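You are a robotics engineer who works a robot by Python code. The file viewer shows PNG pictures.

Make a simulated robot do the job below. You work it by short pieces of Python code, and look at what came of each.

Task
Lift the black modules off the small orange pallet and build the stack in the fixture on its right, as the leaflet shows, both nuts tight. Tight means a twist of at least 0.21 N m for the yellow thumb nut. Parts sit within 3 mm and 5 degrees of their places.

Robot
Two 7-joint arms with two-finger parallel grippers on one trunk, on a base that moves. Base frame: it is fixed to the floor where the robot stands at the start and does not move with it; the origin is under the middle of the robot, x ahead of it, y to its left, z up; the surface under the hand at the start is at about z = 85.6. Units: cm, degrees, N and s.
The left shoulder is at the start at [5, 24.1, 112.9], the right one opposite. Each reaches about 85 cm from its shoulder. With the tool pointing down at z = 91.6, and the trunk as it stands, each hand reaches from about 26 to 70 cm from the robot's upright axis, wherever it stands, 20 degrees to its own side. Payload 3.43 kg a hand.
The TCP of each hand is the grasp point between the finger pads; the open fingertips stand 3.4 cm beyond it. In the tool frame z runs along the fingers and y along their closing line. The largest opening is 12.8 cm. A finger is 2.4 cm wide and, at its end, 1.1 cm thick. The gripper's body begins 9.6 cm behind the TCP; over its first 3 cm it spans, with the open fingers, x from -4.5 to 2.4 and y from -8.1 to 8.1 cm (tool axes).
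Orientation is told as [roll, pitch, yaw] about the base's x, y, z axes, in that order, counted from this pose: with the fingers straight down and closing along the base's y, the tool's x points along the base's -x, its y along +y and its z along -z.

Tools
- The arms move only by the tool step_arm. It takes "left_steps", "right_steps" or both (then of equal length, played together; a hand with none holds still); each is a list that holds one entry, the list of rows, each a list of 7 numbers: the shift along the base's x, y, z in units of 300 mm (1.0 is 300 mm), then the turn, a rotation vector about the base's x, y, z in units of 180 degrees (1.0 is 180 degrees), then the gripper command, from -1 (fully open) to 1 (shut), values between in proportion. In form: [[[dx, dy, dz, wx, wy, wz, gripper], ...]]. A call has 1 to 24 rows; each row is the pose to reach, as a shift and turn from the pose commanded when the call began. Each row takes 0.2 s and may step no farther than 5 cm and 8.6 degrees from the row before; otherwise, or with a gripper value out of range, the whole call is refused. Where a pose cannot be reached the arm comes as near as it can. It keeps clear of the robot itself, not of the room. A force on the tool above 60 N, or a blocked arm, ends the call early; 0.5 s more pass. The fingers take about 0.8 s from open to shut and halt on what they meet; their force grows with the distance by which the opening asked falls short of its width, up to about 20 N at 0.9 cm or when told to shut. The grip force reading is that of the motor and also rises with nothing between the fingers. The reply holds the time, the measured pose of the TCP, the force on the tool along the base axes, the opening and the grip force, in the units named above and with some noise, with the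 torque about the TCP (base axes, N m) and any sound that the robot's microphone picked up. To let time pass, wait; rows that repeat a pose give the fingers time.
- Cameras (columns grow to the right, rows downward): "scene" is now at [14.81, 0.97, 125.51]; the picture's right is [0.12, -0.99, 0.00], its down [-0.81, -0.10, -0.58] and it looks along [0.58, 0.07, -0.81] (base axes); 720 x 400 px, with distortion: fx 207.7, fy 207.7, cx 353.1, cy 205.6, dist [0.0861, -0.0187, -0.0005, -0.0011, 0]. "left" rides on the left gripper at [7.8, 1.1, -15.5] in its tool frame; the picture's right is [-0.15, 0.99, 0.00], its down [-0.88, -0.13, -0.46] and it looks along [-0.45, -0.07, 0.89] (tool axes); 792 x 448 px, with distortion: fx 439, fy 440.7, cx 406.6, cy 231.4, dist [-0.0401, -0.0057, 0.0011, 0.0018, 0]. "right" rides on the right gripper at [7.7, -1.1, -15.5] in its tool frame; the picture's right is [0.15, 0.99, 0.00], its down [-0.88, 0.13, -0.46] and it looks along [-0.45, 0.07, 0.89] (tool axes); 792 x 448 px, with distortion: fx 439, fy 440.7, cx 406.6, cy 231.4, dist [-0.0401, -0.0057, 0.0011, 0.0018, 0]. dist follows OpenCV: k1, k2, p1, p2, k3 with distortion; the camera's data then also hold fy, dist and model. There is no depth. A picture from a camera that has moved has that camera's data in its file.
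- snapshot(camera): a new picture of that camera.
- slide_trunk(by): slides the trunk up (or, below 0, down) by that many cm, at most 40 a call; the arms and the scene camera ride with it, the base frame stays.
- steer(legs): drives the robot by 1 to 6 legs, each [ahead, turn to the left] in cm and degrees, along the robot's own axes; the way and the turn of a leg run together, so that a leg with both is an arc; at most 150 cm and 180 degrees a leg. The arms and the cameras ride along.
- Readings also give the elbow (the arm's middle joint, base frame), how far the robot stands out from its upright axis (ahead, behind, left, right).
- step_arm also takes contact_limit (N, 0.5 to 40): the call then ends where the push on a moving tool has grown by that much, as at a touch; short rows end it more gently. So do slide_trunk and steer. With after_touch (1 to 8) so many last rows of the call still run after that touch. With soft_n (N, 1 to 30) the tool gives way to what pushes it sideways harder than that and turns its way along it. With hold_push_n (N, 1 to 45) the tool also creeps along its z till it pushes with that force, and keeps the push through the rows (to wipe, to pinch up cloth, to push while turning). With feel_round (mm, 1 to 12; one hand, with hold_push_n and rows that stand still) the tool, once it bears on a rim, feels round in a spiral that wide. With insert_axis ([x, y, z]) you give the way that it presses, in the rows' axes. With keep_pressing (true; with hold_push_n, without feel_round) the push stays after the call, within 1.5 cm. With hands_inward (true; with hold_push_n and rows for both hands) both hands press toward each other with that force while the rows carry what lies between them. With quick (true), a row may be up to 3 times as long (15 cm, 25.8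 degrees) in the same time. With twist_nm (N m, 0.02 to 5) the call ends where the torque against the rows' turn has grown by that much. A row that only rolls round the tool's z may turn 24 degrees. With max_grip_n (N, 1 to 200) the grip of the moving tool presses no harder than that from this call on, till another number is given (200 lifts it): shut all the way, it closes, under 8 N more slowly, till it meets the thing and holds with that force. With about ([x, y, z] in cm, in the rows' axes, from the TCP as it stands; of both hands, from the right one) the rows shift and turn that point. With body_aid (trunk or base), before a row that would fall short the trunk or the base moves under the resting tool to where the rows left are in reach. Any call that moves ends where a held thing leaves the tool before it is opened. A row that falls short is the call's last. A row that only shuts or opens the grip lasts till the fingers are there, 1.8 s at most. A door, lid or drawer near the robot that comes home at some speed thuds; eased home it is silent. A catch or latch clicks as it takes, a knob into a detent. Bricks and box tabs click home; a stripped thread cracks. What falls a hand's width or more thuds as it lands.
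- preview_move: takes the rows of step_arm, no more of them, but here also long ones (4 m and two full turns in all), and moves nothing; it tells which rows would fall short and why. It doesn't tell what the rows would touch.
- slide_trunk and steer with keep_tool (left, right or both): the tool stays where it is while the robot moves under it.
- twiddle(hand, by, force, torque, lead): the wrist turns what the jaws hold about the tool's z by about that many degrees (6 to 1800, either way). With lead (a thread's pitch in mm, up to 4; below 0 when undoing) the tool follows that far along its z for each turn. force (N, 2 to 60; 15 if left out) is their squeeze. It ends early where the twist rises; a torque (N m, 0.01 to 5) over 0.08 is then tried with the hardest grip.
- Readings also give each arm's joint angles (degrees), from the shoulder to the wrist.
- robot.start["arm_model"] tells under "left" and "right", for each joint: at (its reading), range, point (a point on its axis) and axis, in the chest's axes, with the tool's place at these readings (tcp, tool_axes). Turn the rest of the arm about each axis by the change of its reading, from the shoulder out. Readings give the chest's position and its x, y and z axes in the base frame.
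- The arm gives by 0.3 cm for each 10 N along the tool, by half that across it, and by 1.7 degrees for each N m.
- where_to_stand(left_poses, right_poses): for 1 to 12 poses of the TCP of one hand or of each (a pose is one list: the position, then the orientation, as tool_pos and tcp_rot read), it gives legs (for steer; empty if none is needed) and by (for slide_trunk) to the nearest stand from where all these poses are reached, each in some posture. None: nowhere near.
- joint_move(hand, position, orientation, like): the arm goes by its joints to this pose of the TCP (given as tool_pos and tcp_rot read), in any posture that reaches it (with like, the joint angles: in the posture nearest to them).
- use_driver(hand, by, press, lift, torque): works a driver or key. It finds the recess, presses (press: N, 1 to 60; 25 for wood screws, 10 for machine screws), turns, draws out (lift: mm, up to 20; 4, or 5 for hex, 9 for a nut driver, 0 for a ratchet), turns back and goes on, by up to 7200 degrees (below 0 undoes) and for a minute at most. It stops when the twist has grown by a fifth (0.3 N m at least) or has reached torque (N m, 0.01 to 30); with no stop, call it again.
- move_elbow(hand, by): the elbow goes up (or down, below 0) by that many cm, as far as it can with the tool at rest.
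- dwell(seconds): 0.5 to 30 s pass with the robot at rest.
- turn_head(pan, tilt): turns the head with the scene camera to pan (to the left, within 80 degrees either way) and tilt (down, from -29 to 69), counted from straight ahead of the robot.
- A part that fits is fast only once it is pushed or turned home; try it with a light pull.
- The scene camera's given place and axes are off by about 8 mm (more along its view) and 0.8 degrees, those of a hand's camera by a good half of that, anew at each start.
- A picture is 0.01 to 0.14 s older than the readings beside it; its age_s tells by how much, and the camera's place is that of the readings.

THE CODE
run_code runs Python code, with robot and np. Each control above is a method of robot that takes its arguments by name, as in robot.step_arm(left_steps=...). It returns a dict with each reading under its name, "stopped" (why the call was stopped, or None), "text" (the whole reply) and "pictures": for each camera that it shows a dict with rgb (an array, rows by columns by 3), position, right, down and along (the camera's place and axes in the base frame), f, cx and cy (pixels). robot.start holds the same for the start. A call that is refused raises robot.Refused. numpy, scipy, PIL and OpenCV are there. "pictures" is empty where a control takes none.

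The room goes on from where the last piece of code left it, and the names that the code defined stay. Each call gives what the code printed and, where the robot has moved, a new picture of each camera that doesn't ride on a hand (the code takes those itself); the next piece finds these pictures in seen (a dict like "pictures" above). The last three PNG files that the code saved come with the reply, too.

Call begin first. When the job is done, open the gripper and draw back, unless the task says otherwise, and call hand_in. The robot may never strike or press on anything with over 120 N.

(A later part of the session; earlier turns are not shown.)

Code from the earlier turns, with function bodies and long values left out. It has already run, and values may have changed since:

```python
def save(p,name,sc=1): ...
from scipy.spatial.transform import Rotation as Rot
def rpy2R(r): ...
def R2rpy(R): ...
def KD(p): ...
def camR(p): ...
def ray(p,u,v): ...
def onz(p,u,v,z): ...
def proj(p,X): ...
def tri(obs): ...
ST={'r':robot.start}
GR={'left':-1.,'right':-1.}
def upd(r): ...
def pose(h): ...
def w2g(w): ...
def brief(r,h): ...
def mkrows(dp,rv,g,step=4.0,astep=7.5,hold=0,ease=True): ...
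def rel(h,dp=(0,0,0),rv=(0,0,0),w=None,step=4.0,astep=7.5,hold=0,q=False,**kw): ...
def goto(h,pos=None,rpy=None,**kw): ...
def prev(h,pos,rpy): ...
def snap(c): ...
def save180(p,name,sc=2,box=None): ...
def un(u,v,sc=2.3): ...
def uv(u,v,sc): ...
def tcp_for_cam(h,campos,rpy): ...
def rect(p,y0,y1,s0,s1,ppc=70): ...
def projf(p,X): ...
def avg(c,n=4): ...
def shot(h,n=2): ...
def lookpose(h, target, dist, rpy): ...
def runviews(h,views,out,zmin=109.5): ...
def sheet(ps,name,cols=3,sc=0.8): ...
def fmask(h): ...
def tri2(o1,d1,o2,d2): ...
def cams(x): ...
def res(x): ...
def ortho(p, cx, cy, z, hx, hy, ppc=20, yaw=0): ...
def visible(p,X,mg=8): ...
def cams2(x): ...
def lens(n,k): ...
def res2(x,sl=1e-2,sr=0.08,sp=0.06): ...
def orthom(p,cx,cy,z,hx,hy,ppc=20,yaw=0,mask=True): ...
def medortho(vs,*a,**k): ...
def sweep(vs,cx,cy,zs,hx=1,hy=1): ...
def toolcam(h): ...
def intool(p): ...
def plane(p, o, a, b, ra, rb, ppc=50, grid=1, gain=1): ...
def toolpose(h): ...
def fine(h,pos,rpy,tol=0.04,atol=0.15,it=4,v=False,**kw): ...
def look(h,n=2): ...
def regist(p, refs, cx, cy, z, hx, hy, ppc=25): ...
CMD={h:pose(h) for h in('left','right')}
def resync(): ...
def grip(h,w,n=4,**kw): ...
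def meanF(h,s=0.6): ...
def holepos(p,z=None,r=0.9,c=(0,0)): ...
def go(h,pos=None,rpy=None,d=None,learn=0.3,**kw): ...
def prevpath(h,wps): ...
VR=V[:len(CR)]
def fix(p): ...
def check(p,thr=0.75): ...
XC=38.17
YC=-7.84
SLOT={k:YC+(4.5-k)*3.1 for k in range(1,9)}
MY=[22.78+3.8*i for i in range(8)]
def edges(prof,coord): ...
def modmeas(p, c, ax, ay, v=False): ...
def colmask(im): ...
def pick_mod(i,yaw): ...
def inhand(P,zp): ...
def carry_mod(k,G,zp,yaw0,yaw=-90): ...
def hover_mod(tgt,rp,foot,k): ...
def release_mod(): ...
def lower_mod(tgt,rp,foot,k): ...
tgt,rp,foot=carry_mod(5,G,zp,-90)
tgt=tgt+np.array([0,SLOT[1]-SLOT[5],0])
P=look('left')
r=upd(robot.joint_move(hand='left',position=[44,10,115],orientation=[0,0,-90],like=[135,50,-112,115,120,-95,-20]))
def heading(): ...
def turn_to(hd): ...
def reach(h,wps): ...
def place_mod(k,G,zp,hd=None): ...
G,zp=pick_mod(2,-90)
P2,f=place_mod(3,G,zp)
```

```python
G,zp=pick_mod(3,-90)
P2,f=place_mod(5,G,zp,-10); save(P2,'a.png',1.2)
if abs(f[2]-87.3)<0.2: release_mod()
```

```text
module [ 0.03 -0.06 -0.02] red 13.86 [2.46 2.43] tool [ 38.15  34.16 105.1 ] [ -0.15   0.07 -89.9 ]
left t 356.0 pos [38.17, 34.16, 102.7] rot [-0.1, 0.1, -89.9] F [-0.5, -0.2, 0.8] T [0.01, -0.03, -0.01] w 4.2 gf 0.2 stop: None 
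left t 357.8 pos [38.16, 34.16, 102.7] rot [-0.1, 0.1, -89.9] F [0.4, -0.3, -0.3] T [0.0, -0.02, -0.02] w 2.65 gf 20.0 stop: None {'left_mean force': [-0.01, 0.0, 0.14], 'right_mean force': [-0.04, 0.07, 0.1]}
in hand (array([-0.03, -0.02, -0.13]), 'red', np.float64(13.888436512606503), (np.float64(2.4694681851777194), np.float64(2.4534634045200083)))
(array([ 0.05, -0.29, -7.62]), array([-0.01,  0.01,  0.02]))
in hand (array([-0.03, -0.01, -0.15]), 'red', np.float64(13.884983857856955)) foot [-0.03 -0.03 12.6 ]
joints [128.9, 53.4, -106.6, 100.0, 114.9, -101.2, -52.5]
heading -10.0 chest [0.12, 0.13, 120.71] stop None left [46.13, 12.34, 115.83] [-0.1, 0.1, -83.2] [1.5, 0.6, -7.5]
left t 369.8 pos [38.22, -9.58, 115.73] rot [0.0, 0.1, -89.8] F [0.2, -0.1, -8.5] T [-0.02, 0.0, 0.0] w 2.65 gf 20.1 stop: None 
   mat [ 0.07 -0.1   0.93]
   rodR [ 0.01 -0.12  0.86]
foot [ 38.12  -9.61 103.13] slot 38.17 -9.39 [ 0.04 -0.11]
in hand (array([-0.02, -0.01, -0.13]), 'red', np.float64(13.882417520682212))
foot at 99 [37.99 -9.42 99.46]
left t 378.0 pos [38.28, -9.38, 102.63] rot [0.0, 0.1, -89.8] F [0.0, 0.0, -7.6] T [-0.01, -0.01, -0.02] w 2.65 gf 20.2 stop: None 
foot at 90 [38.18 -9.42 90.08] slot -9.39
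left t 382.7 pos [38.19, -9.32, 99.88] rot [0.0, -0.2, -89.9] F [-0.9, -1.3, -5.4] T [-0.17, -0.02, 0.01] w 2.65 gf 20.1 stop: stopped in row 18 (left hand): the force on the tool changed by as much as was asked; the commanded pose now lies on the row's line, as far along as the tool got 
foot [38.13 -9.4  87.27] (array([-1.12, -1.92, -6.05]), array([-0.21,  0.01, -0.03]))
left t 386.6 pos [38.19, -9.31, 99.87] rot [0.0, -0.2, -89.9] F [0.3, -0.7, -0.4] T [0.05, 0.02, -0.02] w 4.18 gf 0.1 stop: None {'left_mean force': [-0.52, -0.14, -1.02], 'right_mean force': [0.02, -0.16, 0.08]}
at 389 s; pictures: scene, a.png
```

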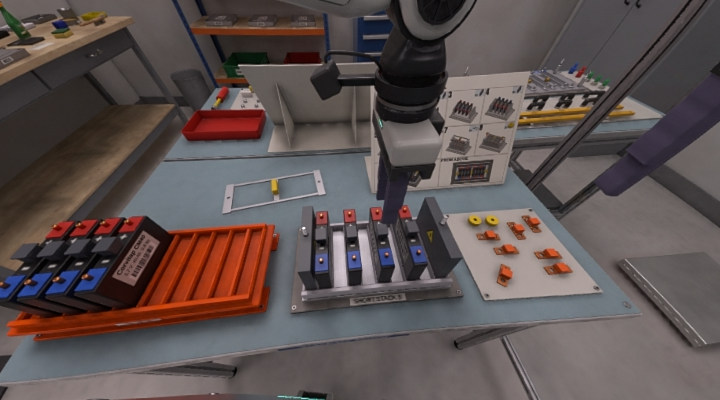

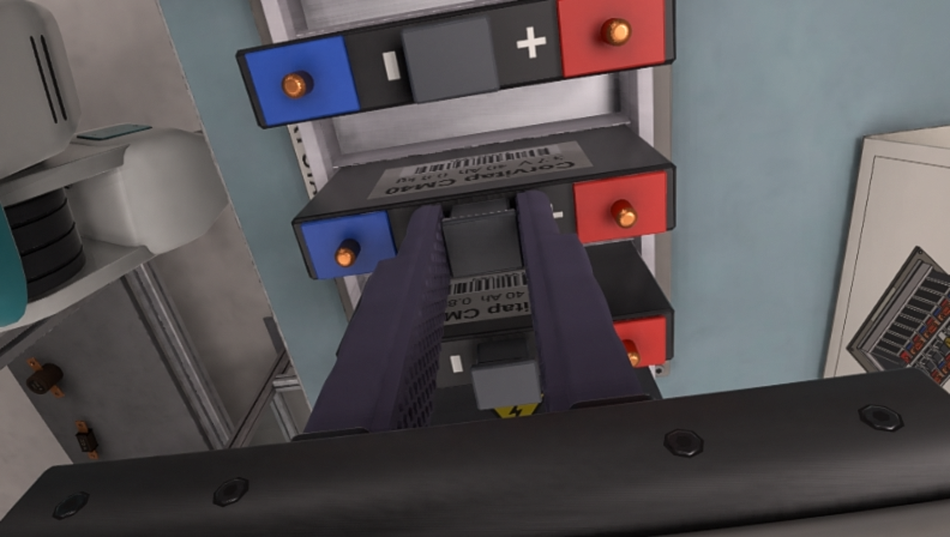

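```python
go('left',[46,12,112],[0,0,0],astep=8.3,q=True)
turn_to(8)
assert reach('left',[[38.1,MY[4],108,0,0,90],[38.1,MY[4],102.7,0,0,90],[38.1,MY[4],115.5,0,0,90]])
G,zp=pick_mod(4,90)
P2,f=place_mod(8,G,zp,-20); save(P2,'a.png',1.2)
if abs(f[2]-87.3)<0.2: release_mod()
```

```text
heading 8.1 chest [0.08, -0.06, 120.75] stop None left [39.96, 25.54, 112.0] [-0.1, -0.3, 18.0] [-0.1, 0.0, 0.4]
module [-0.01  0.01 -0.1 ] red 13.85 [2.45 2.44] tool [ 37.99  38.03 105.13] [-0.01  0.2  89.88]
left t 398.4 pos [38.16, 38.06, 102.68] rot [0.0, 0.2, 89.8] F [-0.4, 0.3, -0.3] T [-0.02, 0.02, 0.02] w 4.18 gf 0.0 stop: None 
left t 400.2 pos [38.19, 38.06, 102.67] rot [-0.1, 0.2, 89.8] F [0.3, 0.6, 0.3] T [-0.01, -0.04, 0.03] w 2.67 gf 19.8 stop: None {'left_mean force': [0.33, -0.16, 0.13], 'right_mean force': [-0.25, -0.05, 0.07]}
in hand (array([-0.03,  0.02,  0.  ]), 'blue', np.float64(13.872320843956157), (np.float64(2.455624375798397), np.float64(2.466986320931423)))
(array([ 0.18,  0.06, -8.19]), array([ 0.02,  0.  , -0.01]))
in hand (array([-0.03,  0.02, -0.01]), 'blue', np.float64(13.879953052467101)) foot [-0.01 -0.03 12.65]
joints [135.5, 56.3, -116.1, 97.4, 115.4, -99.7, 119.5]
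heading -20.0 chest [0.23, 0.11, 120.5] stop None left [47.53, 4.09, 115.96] [0.0, 0.0, -78.2] [0.6, -0.5, -8.0]
left t 418.2 pos [38.18, -18.79, 115.8] rot [-0.1, 0.2, -89.9] F [0.3, 0.3, -7.4] T [0.03, 0.0, 0.01] w 2.67 gf 20.3 stop: None 
foot [ 38.11 -18.76 103.1 ] slot 38.17 -18.689999999999998 None
in hand (array([-0.02,  0.02, -0.01]), 'blue', np.float64(13.876795073655254))
foot at 99 [ 38.15 -18.72  99.3 ]
left t 425.9 pos [38.29, -18.61, 102.74] rot [-0.1, 0.2, -89.9] F [0.3, -0.7, -8.0] T [-0.02, -0.02, 0.02] w 2.67 gf 19.9 stop: None 
foot at 90 [ 38.21 -18.64  90.06] slot -18.689999999999998
left t 430.5 pos [38.19, -18.74, 99.96] rot [-0.1, 0.1, -89.9] F [-0.4, -1.8, -5.2] T [-0.17, 0.1, 0.03] w 2.67 gf 19.7 stop: stopped in row 18 (left hand): the force on the tool changed by as much as was asked; the commanded pose now lies on the row's line, as far along as the tool got 
foot [ 38.07 -18.69  87.28] (array([-0.67, -1.96, -5.73]), array([-0.17,  0.09, -0.01]))
left t 434.4 pos [38.21, -18.73, 99.89] rot [-0.1, 0.1, -89.9] F [-0.2, 0.3, -0.1] T [-0.03, -0.01, -0.01] w 4.17 gf 0.0 stop: None {'left_mean force': [0.12, 0.27, -0.92], 'right_mean force': [0.3, 0.17, -0.17]}
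at 436 s; pictures: scene, a.png
```

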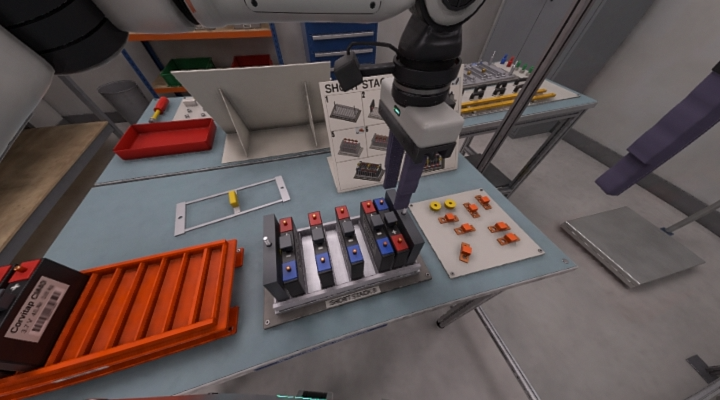

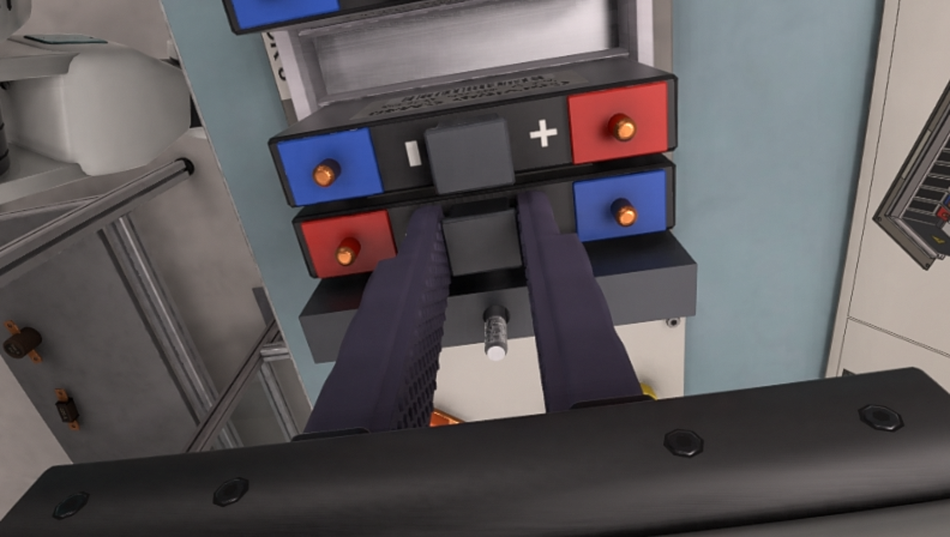

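```python
go('left',[47,4,112],[0,0,-10],astep=8.3,q=True)
turn_to(8)
assert reach('left',[[38.1,MY[5],108,0,0,90],[38.1,MY[5],102.7,0,0,90],[38.1,MY[5],115.5,0,0,90]])
G,zp=pick_mod(5,90)
P2,f=place_mod(6,G,zp,-14); save(P2,'a.png',1.0)
if abs(f[2]-87.3)<0.2: release_mod()
```

```text
heading 8.1 chest [0.04, -0.02, 120.46] stop None left [39.64, 25.61, 112.01] [0.0, 0.0, 17.9] [0.0, 0.0, 0.2]
module [ 0.06 -0.02  0.01] red 13.83 [2.46 2.44] tool [ 38.05  41.73 105.12] [ 0.16  0.14 89.82]
left t 446.6 pos [38.08, 41.81, 102.66] rot [0.0, -0.3, 90.0] F [1.2, -0.4, -0.4] T [-0.01, -0.01, 0.0] w 4.17 gf 0.0 stop: None 
left t 448.4 pos [38.09, 41.82, 102.66] rot [0.0, -0.2, 89.9] F [-0.3, -0.5, 0.9] T [0.0, 0.01, 0.0] w 2.67 gf 20.2 stop: None {'left_mean force': [0.21, -0.07, 0.0], 'right_mean force': [-0.03, 0.32, -0.13]}
in hand (array([-0.03, -0.09, -0.05]), 'blue', np.float64(13.875679912123967), (np.float64(2.4527057066066114), np.float64(2.4580516475763607)))
(array([-0.43,  0.03, -8.06]), array([ 0.  , -0.02, -0.01]))
in hand (array([-0.03, -0.09, -0.05]), 'blue', np.float64(13.87732070314184)) foot [-0.05 -0.03 12.54]
joints [134.6, 59.3, -115.7, 94.2, 112.3, -102.2, 114.1]
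heading -13.7 chest [0.06, 0.06, 120.63] stop None left [46.8, 9.41, 115.95] [-0.1, 0.0, -72.0] [-0.3, 0.1, -7.8]
left t 465.9 pos [37.98, -12.58, 115.55] rot [0.2, 0.0, -89.8] F [0.0, -0.4, -7.7] T [0.0, 0.02, 0.02] w 2.67 gf 20.0 stop: None 
   label [ 0.03 -0.15  0.76]
   mat [ 0.04 -0.12  0.96]
   rodR [-0.   -0.09  0.95]
foot [ 38.06 -12.69 103.04] slot 38.17 -12.49 [ 0.03 -0.12]
in hand (array([-0.03, -0.09, -0.06]), 'blue', np.float64(13.87239099318008))
foot at 99 [ 38.21 -12.52  99.52]
left t 474.1 pos [38.17, -12.38, 102.66] rot [0.2, -0.2, -90.2] F [1.0, 0.6, -7.5] T [0.02, 0.06, 0.01] w 2.67 gf 20.2 stop: None 
foot at 90 [ 38.13 -12.52  90.06] slot -12.49
left t 478.8 pos [38.11, -12.39, 99.88] rot [-0.1, -0.5, -90.0] F [-0.9, -0.9, -6.9] T [-0.13, -0.11, 0.06] w 2.67 gf 20.2 stop: stopped in row 18 (left hand): the force on the tool changed by as much as was asked; the commanded pose now lies on the row's line, as far along as the tool got 
foot [ 38.06 -12.61  87.35] (array([-0.4 , -1.61, -5.8 ]), array([-0.12, -0.12,  0.1 ]))
left t 482.8 pos [38.17, -12.41, 99.94] rot [-0.2, -0.4, -90.0] F [-0.2, 0.7, -0.3] T [0.03, 0.01, -0.02] w 4.19 gf 0.0 stop: None {'left_mean force': [0.03, -0.03, -0.82], 'right_mean force': [-0.12, 0.02, 0.09]}
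at 485 s; pictures: scene, a.png
```

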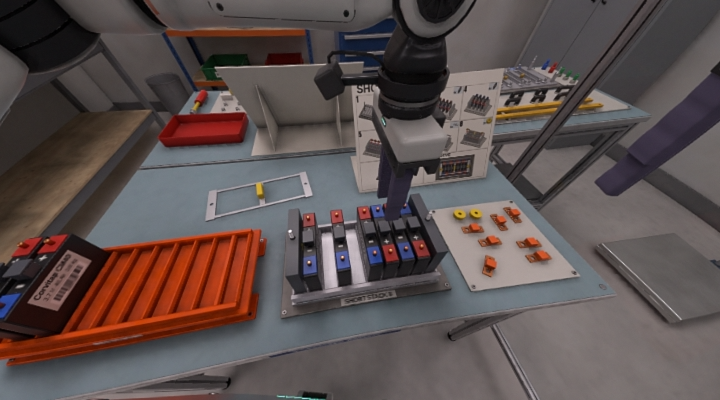

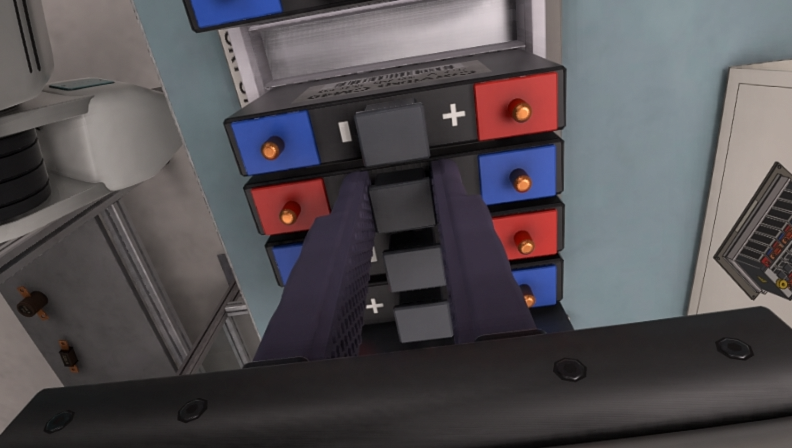

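```python
go('left',[47,9,112],[0,0,-5],astep=8.3,q=True)
turn_to(8)
assert reach('left',[[38.1,MY[6],108,0,0,90],[38.1,MY[6],102.7,0,0,90],[38.1,MY[6],115.5,0,0,90]])
G,zp=pick_mod(6,90)
P2,f=place_mod(4,G,zp,-4); save(P2,'a.png',1.0)
if abs(f[2]-87.3)<0.2: release_mod()
```

```text
heading 8.2 chest [0.06, -0.04, 120.71] stop None left [40.31, 25.8, 111.81] [-0.2, 0.1, 16.8] [0.2, 1.0, 0.1]
module [ 0.04  0.12 -0.02] red 13.87 [2.45 2.44] tool [ 38.04  45.74 105.41] [ 0.1  -0.01 90.2 ]
left t 495.4 pos [38.12, 45.83, 102.67] rot [0.1, 0.0, 90.2] F [0.8, 0.4, -0.5] T [0.01, -0.05, 0.02] w 4.19 gf 0.0 stop: None 
left t 497.1 pos [38.13, 45.83, 102.66] rot [0.1, 0.0, 90.2] F [0.4, 0.8, 0.1] T [0.0, -0.01, -0.04] w 2.67 gf 19.7 stop: None {'left_mean force': [0.17, 0.0, 0.24], 'right_mean force': [0.06, -0.18, -0.04]}
in hand (array([-0.03,  0.07, -0.18]), 'blue', np.float64(13.862371168499742), (np.float64(2.449414288668321), np.float64(2.459269530030393)))
(array([ 0.  ,  0.36, -7.54]), array([-0.03, -0.02,  0.  ]))
in hand (array([-0.03,  0.07, -0.12]), 'blue', np.float64(13.862321541844068)) foot [ 0.07 -0.03 12.61]
joints [133.2, 61.9, -114.4, 89.4, 109.3, -104.7, 107.7]
heading -4.0 chest [0.13, 0.11, 120.64] stop None left [44.53, 17.03, 115.99] [-0.4, 0.1, -62.4] [-1.0, 0.8, -8.2]
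left t 515.0 pos [38.04, -6.29, 115.56] rot [-0.1, 0.1, -89.6] F [0.2, 0.3, -7.5] T [-0.05, 0.02, 0.0] w 2.67 gf 20.0 stop: None 
foot [ 37.99  -6.33 102.96] slot 38.17 -6.29 None
in hand (array([-0.03,  0.06, -0.14]), 'blue', np.float64(13.859884905750619))
left t 517.8 pos [38.18, -6.52, 113.36] rot [-0.1, 0.1, -90.1] F [-1.1, 0.4, -8.6] T [0.01, 0.03, -0.02] w 2.67 gf 20.1 stop: stopped in row 3 (left hand): the force on the tool changed by as much as was asked; the commanded pose now lies on the row's line, as far along as the tool got 
Traceback (most recent call last):
  File "code55", line 6, in <module>
    P2,f=place_mod(4,G,zp,-4); save(P2,'a.png',1.0)
         ~~~~~~~~~^^^^^^^^^^^
  File "code51", line 22, in place_mod
    return lower_mod(tgt,rp,foot,k)
  File "code48", line 7, in lower_mod
    r=go('left',[tgt[0],tgt[1],tgt[2]+99.3],rp,step=0.6,contact_limit=4,q=True); assert not r['stopped']
                                                                                        ^^^^^^^^^^^^^^^^
AssertionError
at 518 s; pictures: scene
```

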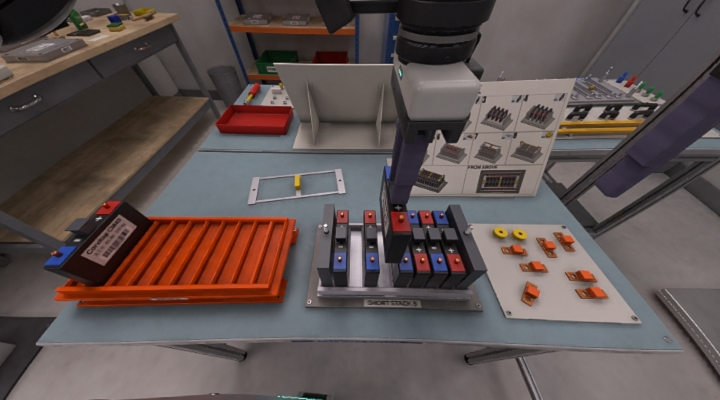

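```python
P=look('left'); print(inhand(P,zp)[:3],meanF('left'))
m=inhand(G,zp)[0]
dn=G['bR'].T@np.array([0,0,-1.]); dn[1]=0; dn/=np.linalg.norm(dn)
foot=np.array([m[1],m[0],zp])+8.95*dn
Rt=rpy2R([0,0,-90-m[2]]); Rt=Rot.align_vectors([[0,0,-1.]],[Rt@dn])[0].as_matrix()@Rt
rp=R2rpy(Rt); tgt=np.array([XC,SLOT[4],0])-Rt@foot; print(tgt,rp,P['bp']+P['bR']@foot)
P2,f=lower_mod(tgt,rp,foot,4); save(P2,'a.png',1.0)
if abs(f[2]-87.3)<0.2: release_mod()
```

```text
(array([ 0.01,  0.22, -0.13]), 'blue', np.float64(13.54176017471421)) (array([ 0.08, -0.06, -7.93]), array([ 0.  , -0.01,  0.01]))
[38.2  -6.36 12.61] [  0.    -0.01 -89.82] [ 38.13  -6.43 100.73]
foot at 99 [38.08 -6.38 99.31]
left t 524.6 pos [38.36, -6.32, 102.53] rot [-0.1, 0.1, -90.1] F [0.1, 0.5, -8.6] T [0.0, 0.0, 0.01] w 2.67 gf 20.6 stop: None 
foot at 90 [38.23 -6.28 89.99] slot -6.29
left t 528.6 pos [38.23, -6.4, 100.4] rot [0.1, -0.1, -89.8] F [-1.5, -0.6, -6.3] T [-0.09, -0.09, -0.04] w 2.67 gf 20.1 stop: stopped in row 15 (left hand): the force on the tool changed by as much as was asked; the commanded pose now lies on the row's line, as far along as the tool got 
foot [38.2  -6.37 87.81] (array([-1.28, -0.01, -5.91]), array([-0.03,  0.  ,  0.  ]))
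at 530 s; pictures: scene, a.png
```

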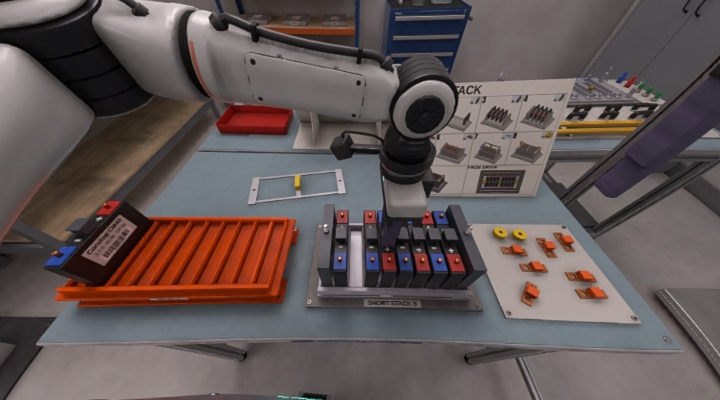

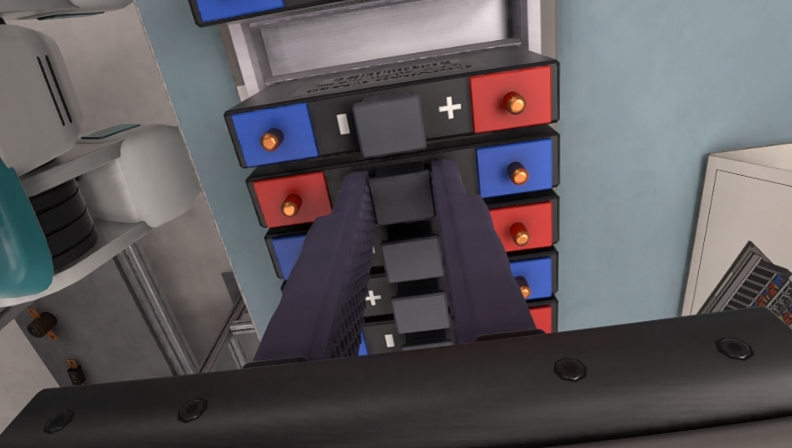

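```python
P=look('left')
for k in(3,4): 
    try: print(k,modmeas(P,[XC,SLOT[k],96.25],[1,0,0],[0,1,0]))
    except Exception as e: print(e)
print(inhand(P,zp)[:3],inhand(P,zp+0.45)[:3])
r=go('left',d=[0,0,-0.35],step=0.1,learn=0); print(meanF('left'))
```

```text
3 (array([-0.02, -0.06,  0.06]), 'red', np.float64(13.904537289792056), (np.float64(2.448130945988738), np.float64(2.4398542429957866)))
4 (array([ 0.01, -0.11,  0.13]), 'blue', np.float64(13.914274181444359), (np.float64(2.455036362273204), np.float64(2.4538784793255224)))
(array([-0.01,  0.21, -0.08]), 'blue', np.float64(13.54615517976739)) (array([-0.04,  0.04, -0.09]), 'blue', np.float64(13.874914234021437))
left t 531.2 pos [38.23, -6.41, 100.4] rot [0.1, -0.1, -89.8] F [-0.1, 1.0, 2.5] T [0.01, 0.04, -0.01] w 2.67 gf 19.9 stop: None 
(array([-0.46,  1.16,  2.59]), array([-0.02,  0.04,  0.  ]))
at 532 s; pictures: scene
```

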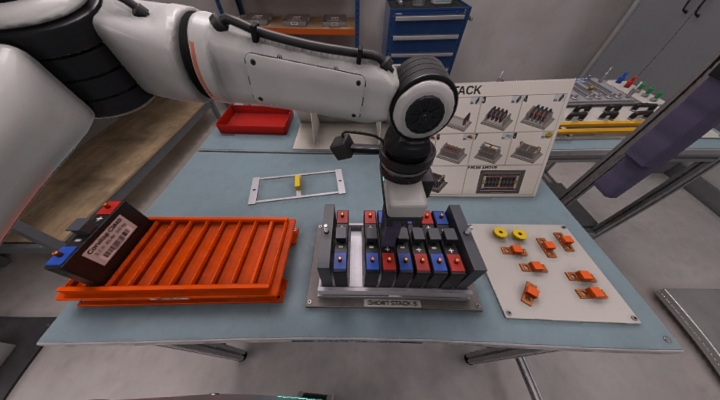

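```python
go('left',d=[0,0,0.25],learn=0,q=True)
release_mod()
go('left',[44,17,112],[0,0,0],astep=8.3,q=True)
turn_to(8)
assert reach('left',[[38.1,MY[7],108,0,0,90],[38.1,MY[7],102.7,0,0,90],[38.1,MY[7],115.5,0,0,90]])
G,zp=pick_mod(7,90)
P2,f=place_mod(2,G,zp,0); save(P2,'a.png',1.0)
print(inhand(P2,zp)[:3])
if abs(f[2]-87.3)<0.2: release_mod()
```

```text
left t 535.0 pos [38.22, -6.4, 100.4] rot [0.1, -0.1, -89.8] F [0.1, -0.3, -0.4] T [0.02, 0.0, 0.0] w 4.17 gf 0.0 stop: None {'left_mean force': [-0.34, 0.22, -1.06], 'right_mean force': [0.01, 0.26, -0.19]}
heading 7.9 chest [-0.04, -0.03, 120.71] stop None left [39.63, 25.69, 111.94] [0.0, -0.1, 12.3] [-0.7, -0.4, 0.5]
module [0.04 0.04 0.13] red 13.88 [2.47 2.4 ] tool [ 38.12  49.41 105.2 ] [ 0.2   0.22 89.88]
left t 546.9 pos [38.19, 49.52, 102.67] rot [0.0, -0.1, 89.9] F [0.5, 0.0, 0.0] T [0.0, 0.04, 0.04] w 4.17 gf 0.0 stop: None 
left t 548.9 pos [38.17, 49.5, 102.68] rot [0.0, -0.2, 89.9] F [0.0, -0.9, 0.3] T [0.02, 0.0, -0.01] w 2.67 gf 19.7 stop: None {'left_mean force': [0.23, 0.07, 0.15], 'right_mean force': [-0.03, 0.17, -0.1]}
in hand (array([-0.03, -0.03,  0.17]), 'blue', np.float64(13.89118329310033), (np.float64(2.408010857569944), np.float64(2.4539990721372584)))
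(array([ 0.25, -0.17, -8.02]), array([-0.01, -0.01, -0.01]))
in hand (array([-0.03, -0.04,  0.16]), 'blue', np.float64(13.892482272780484)) foot [-0.   -0.03 12.64]
joints [130.9, 64.2, -112.3, 84.6, 105.5, -106.5, 101.3]
heading 0.1 chest [0.15, 0.02, 120.71] stop None left [43.15, 20.34, 116.02] [-0.3, -0.1, -57.4] [0.6, -0.5, -7.3]
left t 565.6 pos [38.06, 0.07, 115.46] rot [0.0, -0.2, -90.6] F [0.8, 0.6, -7.5] T [0.02, 0.02, 0.0] w 2.67 gf 20.2 stop: None 
   rodL [-0.11 -0.03  0.95]
foot [ 37.99  -0.06 102.88] slot 38.17 -0.08999999999999986 [-0.11 -0.03]
in hand (array([-0.03, -0.04,  0.  ]), 'blue', np.float64(13.893761811494322))
foot at 99 [38.1  -0.12 99.43]
left t 573.8 pos [38.21, -0.2, 102.7] rot [0.0, -0.2, -89.9] F [-0.3, 0.6, -8.2] T [0.03, 0.02, 0.0] w 2.67 gf 19.7 stop: None 
foot at 90 [38.1  -0.21 90.07] slot -0.08999999999999986
left t 578.4 pos [38.23, 0.02, 99.93] rot [0.0, -0.6, -90.0] F [-1.0, -0.3, -5.2] T [-0.02, -0.08, 0.0] w 2.67 gf 19.8 stop: stopped in row 18 (left hand): the force on the tool changed by as much as was asked; the commanded pose now lies on the row's line, as far along as the tool got 
foot [38.16 -0.11 87.33] (array([-1.19, -0.97, -6.68]), array([-0.08, -0.01,  0.02]))
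(array([-0.03, -0.07, -0.04]), 'blue', np.float64(13.88443950496163))
left t 582.4 pos [38.21, 0.05, 100.01] rot [-0.1, -0.2, -90.0] F [1.0, -0.3, 1.0] T [0.0, -0.02, -0.01] w 4.21 gf 0.0 stop: None {'left_mean force': [-0.26, -0.1, -1.1], 'right_mean force': [-0.22, -0.26, -0.15]}
at 584 s; pictures: scene, a.png
```

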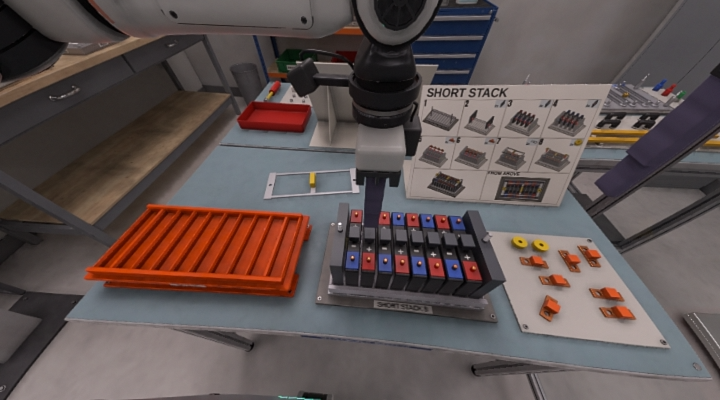

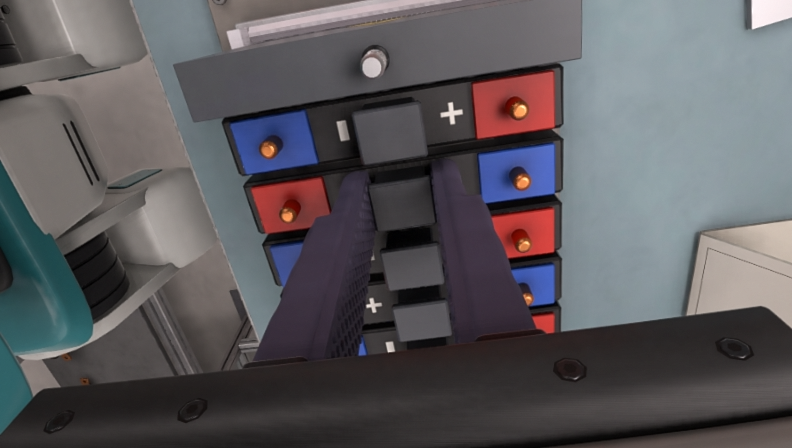

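```python
go('left',[40,10,112],[0,0,-30],astep=8.3,q=True)
go('left',[42,34,114],[0,0,0],astep=8.3)
SV=[]
for pos,rp_ in [([40,-14,110],[0,0,0]),([42,-3,110],[0,0,0]),([44,-8,109],[0,15,0]),([38,-6,110],[0,0,-90]),([38,-14,110],[0,0,-90])]:
    go('right',pos,rp_,q=True); SV.append(look('right'))
LV=[]
for pos,rp_ in [([38,-38,109],[0,0,-90]),([38,-44,101],[0,0,-90]),([37,-44,101],[0,0,0]),([44,-44,101],[0,0,0]),([43,-43,101],[0,15,0])]:
    go('right',pos,rp_,q=True); LV.append(look('right'))
print(ST['r']['right_joint angles'],ST['r']['right_elbow'])
sheet(SV+LV,'a.png',3,0.7)
save(medortho(SV,XC,YC,96.25,9,17,45),'b.png')
save(medortho(LV+VR,38,-42.5,86.2,12,13,45),'c.png')
```

```text
left t 588.7 pos [42.08, 33.9, 113.87] rot [0.3, 0.0, -0.4] F [-0.3, 0.6, -0.2] T [0.0, 0.02, 0.03] w 4.21 gf 0.1 stop: None 
[117.5, 61.1, -123.2, 84.1, -71.6, 97.2, -161.6] [20.16, -50.26, 127.09]
at 609 s; pictures: scene, a.png, b.png, c.png
```

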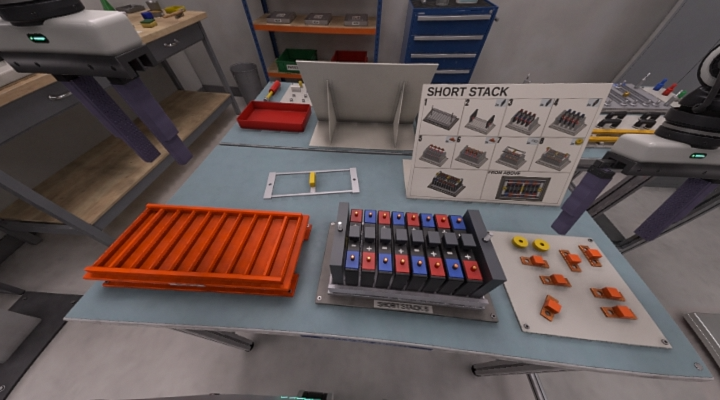

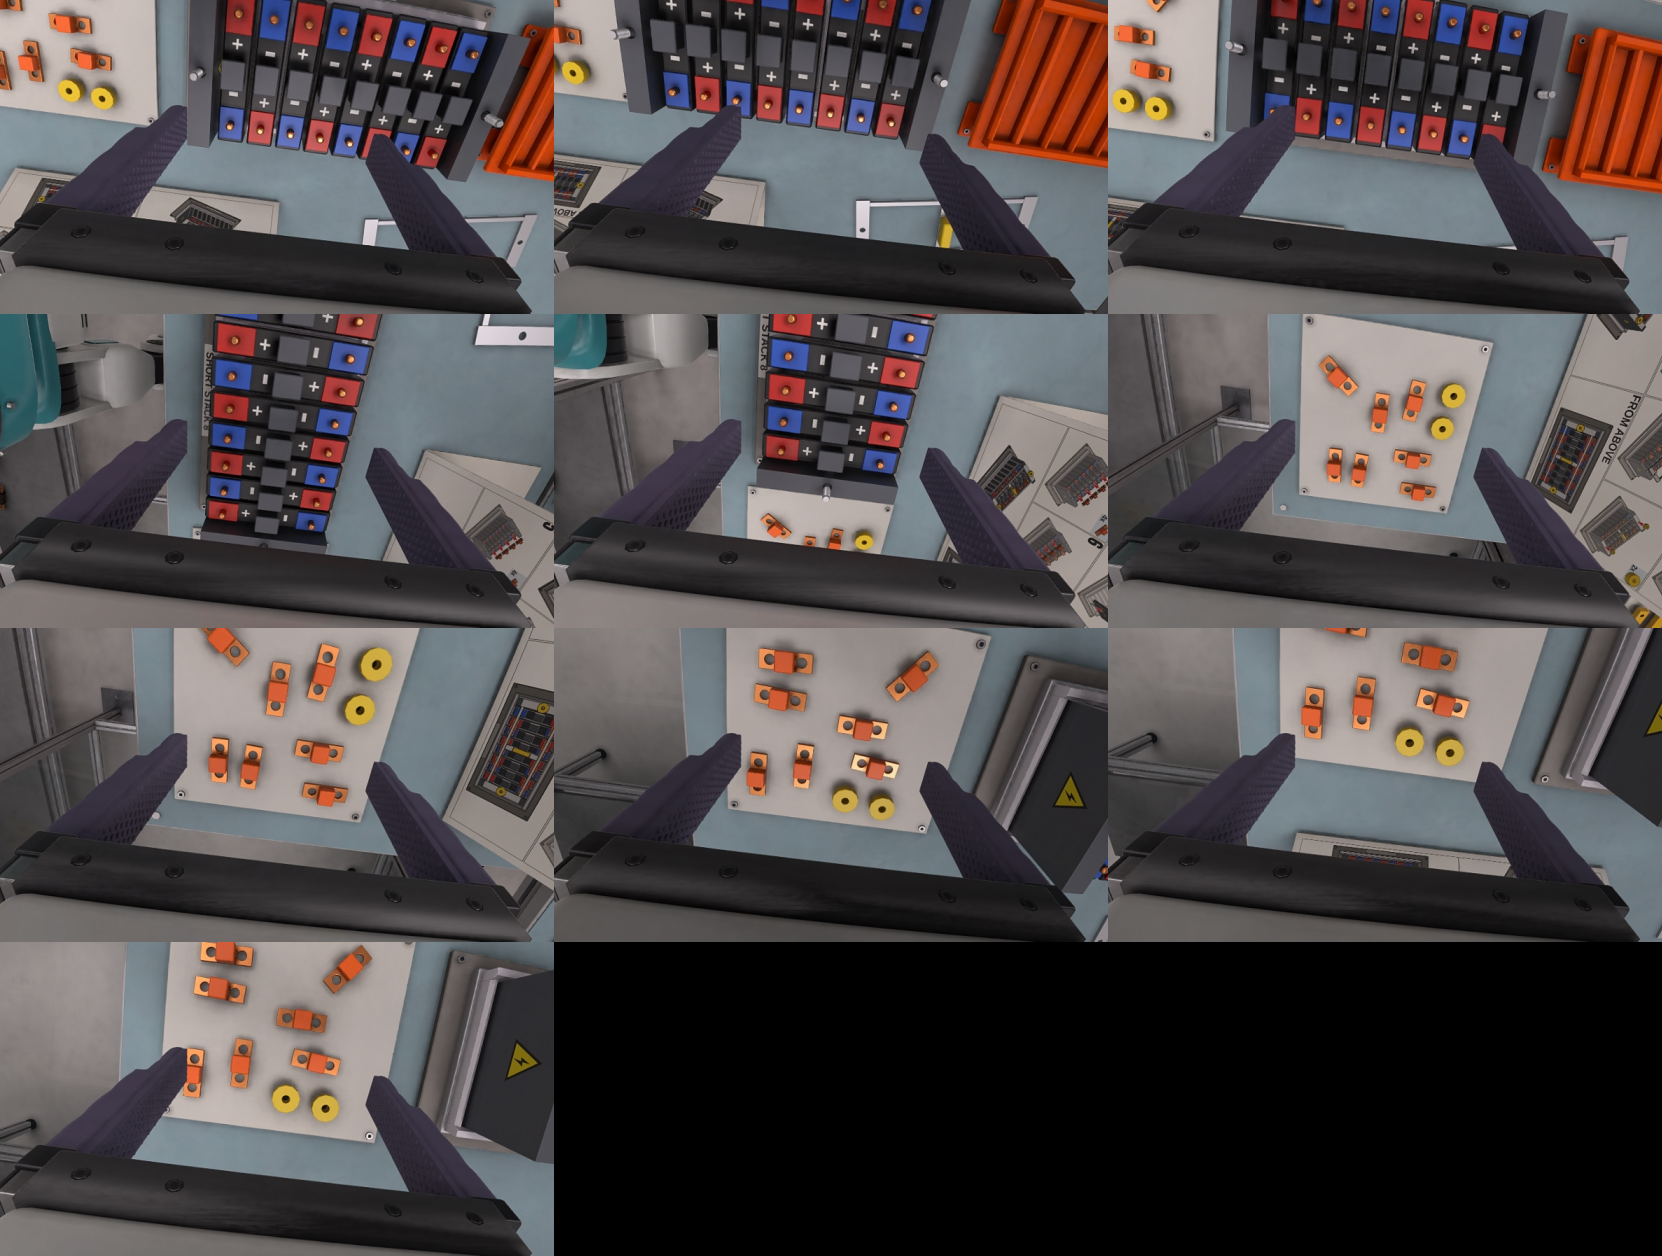

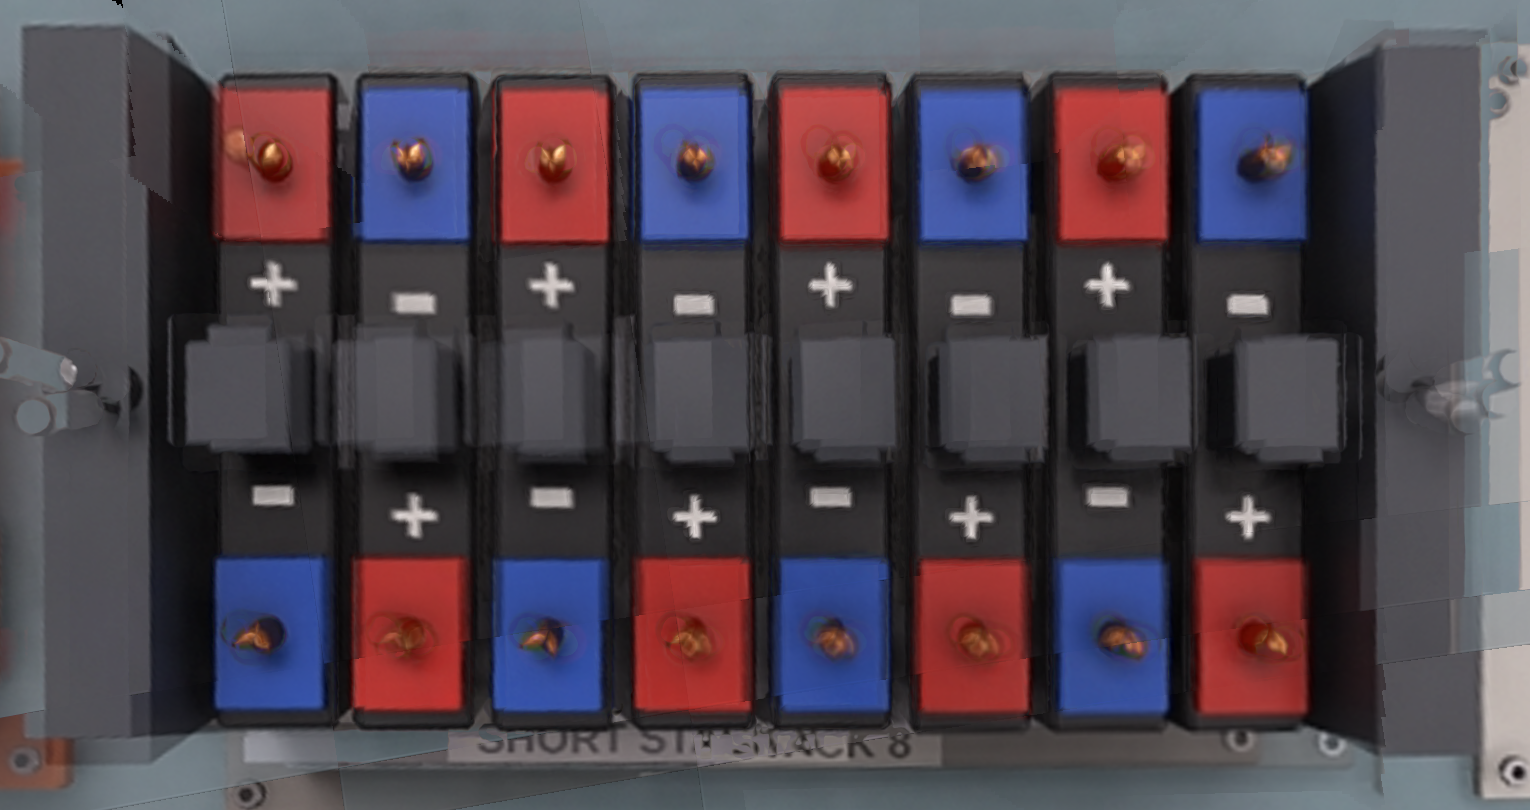

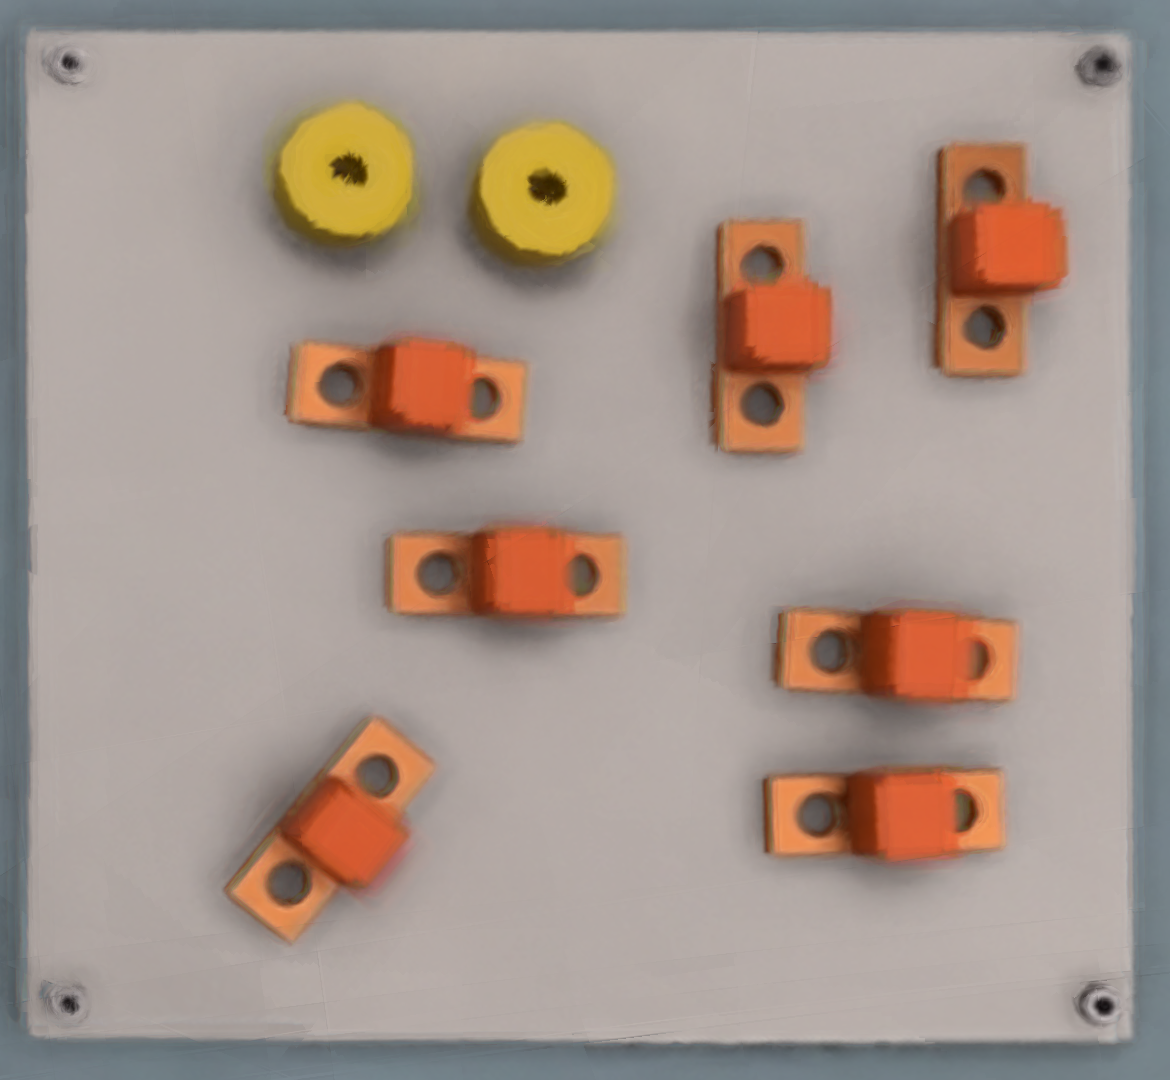

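```python
def px2(u,v): return np.array([50-v/45,-29.5-u/45])
LK={}
for n,(a,b) in dict(A=((339,383),(480,397)),B=((438,572),(579,574)),C=((377,775),(288,883)),D=((762,263),(761,403)),E=((983,188),(984,327)),F=((830,651),(969,658)),G=((818,815),(957,811))).items():
    a,b=px2(*a),px2(*b); d=a-b; LK[n]=((a+b)/2,np.degrees(np.arctan2(d[1],d[0]))); print(n,LK[n],np.linalg.norm(d))
MV=LV+VR
c=LK['B'][0]
print('plate',sweep(MV,c[0],c[1]+2.2,np.arange(85.5,87.2,0.05),1.2,0.6))
print('knob',sweep(MV,c[0],c[1],np.arange(86.8,89,0.05),1.1,1.1))
print('nut',sweep(MV,46.1,-37.2,np.arange(86,88.5,0.05),0.8,0.8))
print('post',[sweep(SV,XC+5.3,SLOT[k],np.arange(96.8,98.2,0.05),0.35,0.35) for k in(3,4,5,6)])
print('plus',[sweep(SV,XC+2.5,SLOT[k],np.arange(95.8,96.8,0.05),0.6,0.6) for k in(3,5,7)])
save(np.vstack([np.hstack([medortho(MV,c[0],c[1],z,1.6,3,60) for z in zs]) for zs in((86.0,86.2,86.4,86.6),(87.3,87.6,87.9,88.2))]),'a.png')
save(np.vstack([medortho(SV,XC+5.3,YC,z,1,12,60) for z in (97.0,97.2,97.4,97.6)]+[medortho(SV,XC-5.3,YC,z,1,12,60) for z in (97.2,97.4)]),'b.png')
```

```text
A (array([ 41.33, -38.6 ]), np.float64(84.32964265610613)) 3.148740684977816
B (array([ 37.27, -40.8 ]), np.float64(89.18734840574615)) 3.1336485263059974
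C (array([ 31.58, -36.89]), np.float64(-39.49105030178397)) 3.109920407063761
D (array([ 42.6 , -46.42]), np.float64(-0.40924860803500235)) 3.1111904751781956
E (array([ 44.28, -51.36]), np.float64(0.41219274140225515)) 3.0889688239057587
F (array([ 35.46, -49.49]), np.float64(87.11703654746054)) 3.092803275147876
G (array([ 31.93, -49.22]), np.float64(91.64834450489614)) 3.0901676010322054
plate (np.float64(85.8), np.float32(0.7), 14)
knob (np.float64(87.05), np.float32(0.69), 12)
nut (np.float64(87.05), np.float32(0.92), 12)
post [(np.float64(97.45), np.float32(0.65), 3), (np.float64(97.6), np.float32(0.61), 5), (np.float64(97.6), np.float32(0.56), 5), (np.float64(97.55), np.float32(0.54), 4)]
plus [(np.float64(96.35), np.float32(0.78), 4), (np.float64(96.4), np.float32(0.69), 5), (np.float64(96.3), np.float32(0.7), 5)]
at 609 s; pictures: a.png, b.png
```

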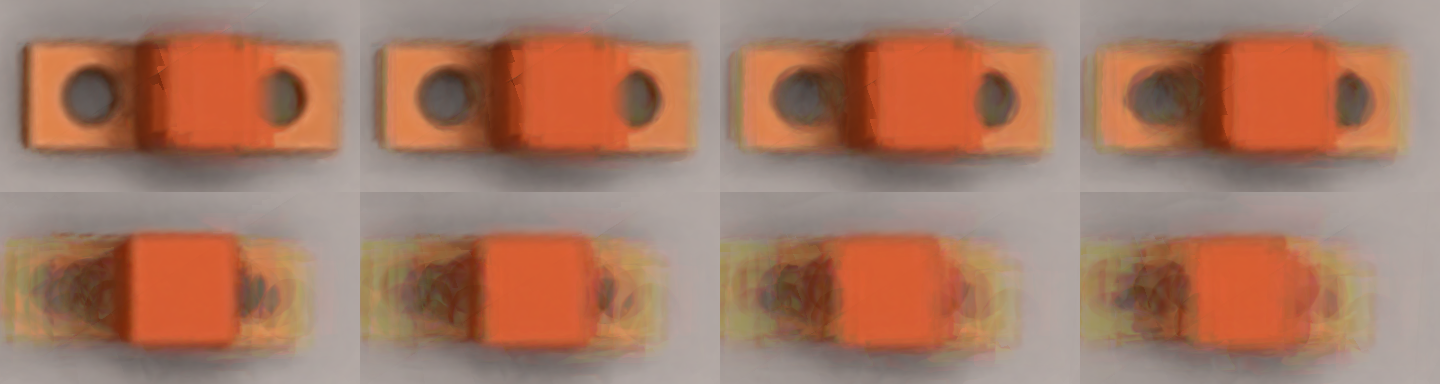

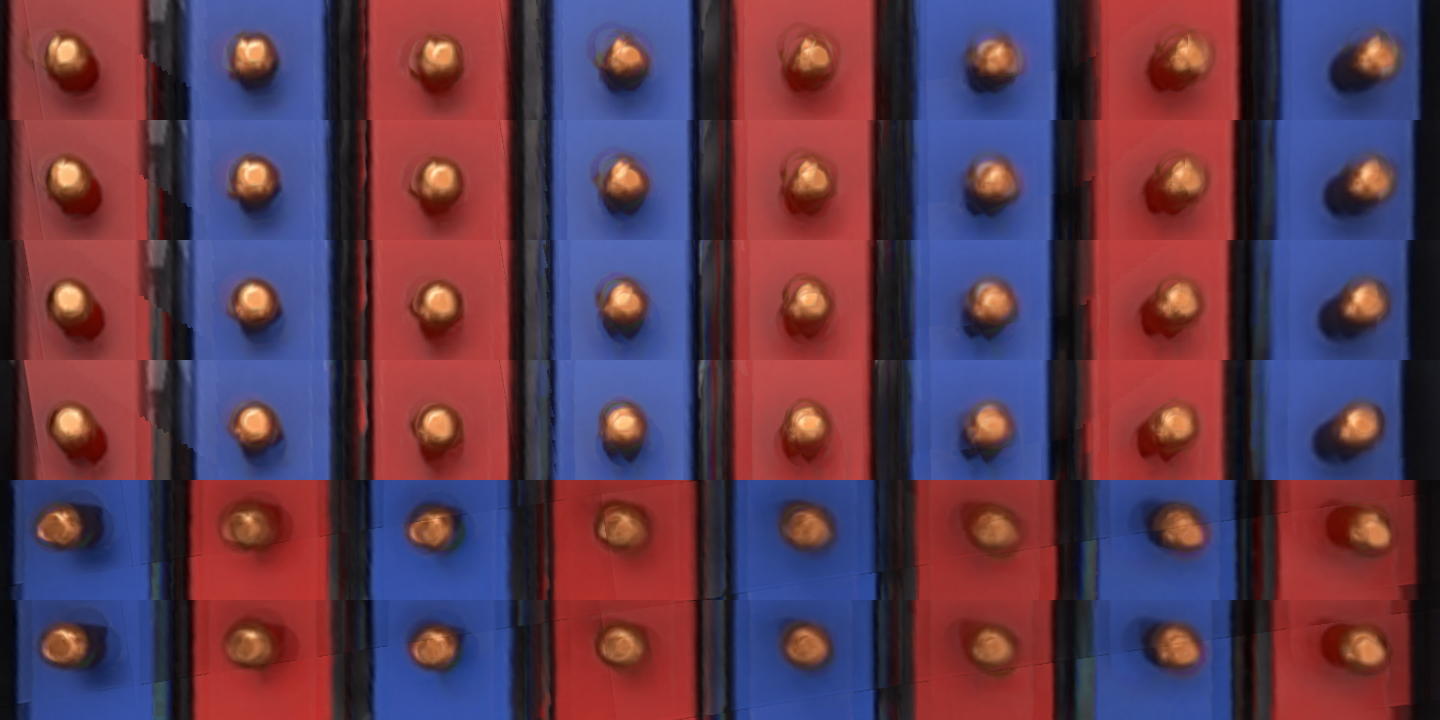

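```python
ZP=96.33
def padmap(vs):
    ppc=50; im=medortho(vs,XC,YC,ZP,8,14,ppc); R_,B_=colmask(im)
    X=XC+8-(np.arange(im.shape[0])+.5)/ppc; Y=YC+14-(np.arange(im.shape[1])+.5)/ppc
    o={}
    for k in range(1,9):
        for s in(1,-1):
            m=R_ if (k%2==1)==(s==1) else B_
            sy=abs(Y-SLOT[k])<1.55; sx=(abs(s*(X-XC)-6.4)<0.25)|(abs(s*(X-XC)-4.0)<0.25)
            ey=edges(m[sx][:,sy].mean(0),Y[sy])
            sx=abs(X-XC-s*5.2)<2.2; sy=abs(abs(Y-SLOT[k])-0.95)<0.12
            ex=edges(m[sx][:,sy].mean(1),X[sx])
            o[k,s]=np.array([np.mean(ex),np.mean(ey)]); print(k,s,o[k,s],round(abs(ex[0]-ex[1]),2),round(abs(ey[0]-ey[1]),2),end=' |  ')
        print()
    return o
POST=padmap(SV)
print(np.hstack([[POST[k,1][1]-POST[k+1,1][1] for k in range(1,8)],[POST[k,-1][1]-POST[k+1,-1][1] for k in range(1,8)]]))
c,ang=LK['B']
go('right',[38,-42,101],[0,0,-40],w=3.2,q=True)
go('right',[c[0],c[1],96],[0,0,ang-180],q=True)
r=go('right',[c[0],c[1],91.5],[0,0,ang-180],step=0.8); print(r['right_joint angles'])
P=look('right'); save(P,'a.png',1.6)
save(plane(intool(P),[0,0,P['bp'][2]-85.95],[0,1,0],[1,0,0],(-3,3),(4,-4),90),'b.png')
```

```text
1 1 [43.48  3.04] 3.37 2.49 |  1 -1 [33.1   3.11] 3.39 2.45 |  
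2 1 [43.49 -0.08] 3.39 2.43 |  2 -1 [33.1   0.05] 3.39 2.41 |  
3 1 [43.44 -3.17] 3.38 2.41 |  3 -1 [33.07 -3.05] 3.38 2.41 |  
4 1 [43.48 -6.27] 3.37 2.42 |  4 -1 [33.08 -6.23] 3.39 2.5 |  
5 1 [43.48 -9.36] 3.38 2.41 |  5 -1 [33.06 -9.35] 3.41 2.39 |  
6 1 [ 43.46 -12.44] 3.36 2.39 |  6 -1 [ 33.05 -12.44] 3.4 2.41 |  
7 1 [ 43.48 -15.53] 3.37 2.45 |  7 -1 [ 33.04 -15.52] 3.44 2.42 |  
8 1 [ 43.47 -18.62] 3.36 2.42 |  8 -1 [ 33.03 -18.6 ] 3.45 2.43 |  
[3.12 3.1  3.09 3.1  3.08 3.09 3.09 3.06 3.1  3.17 3.12 3.09 3.08 3.08]
right t 613.6 pos [37.19, -40.95, 91.43] rot [-0.1, 0.0, -90.9] F [0.3, 0.2, 0.5] T [0.01, 0.01, 0.01] w 3.17 gf 0.0 stop: None 
[111.3, 81.5, -123.4, 113.7, -92.1, 77.6, -57.5]
at 614 s; pictures: scene, a.png, b.png
```

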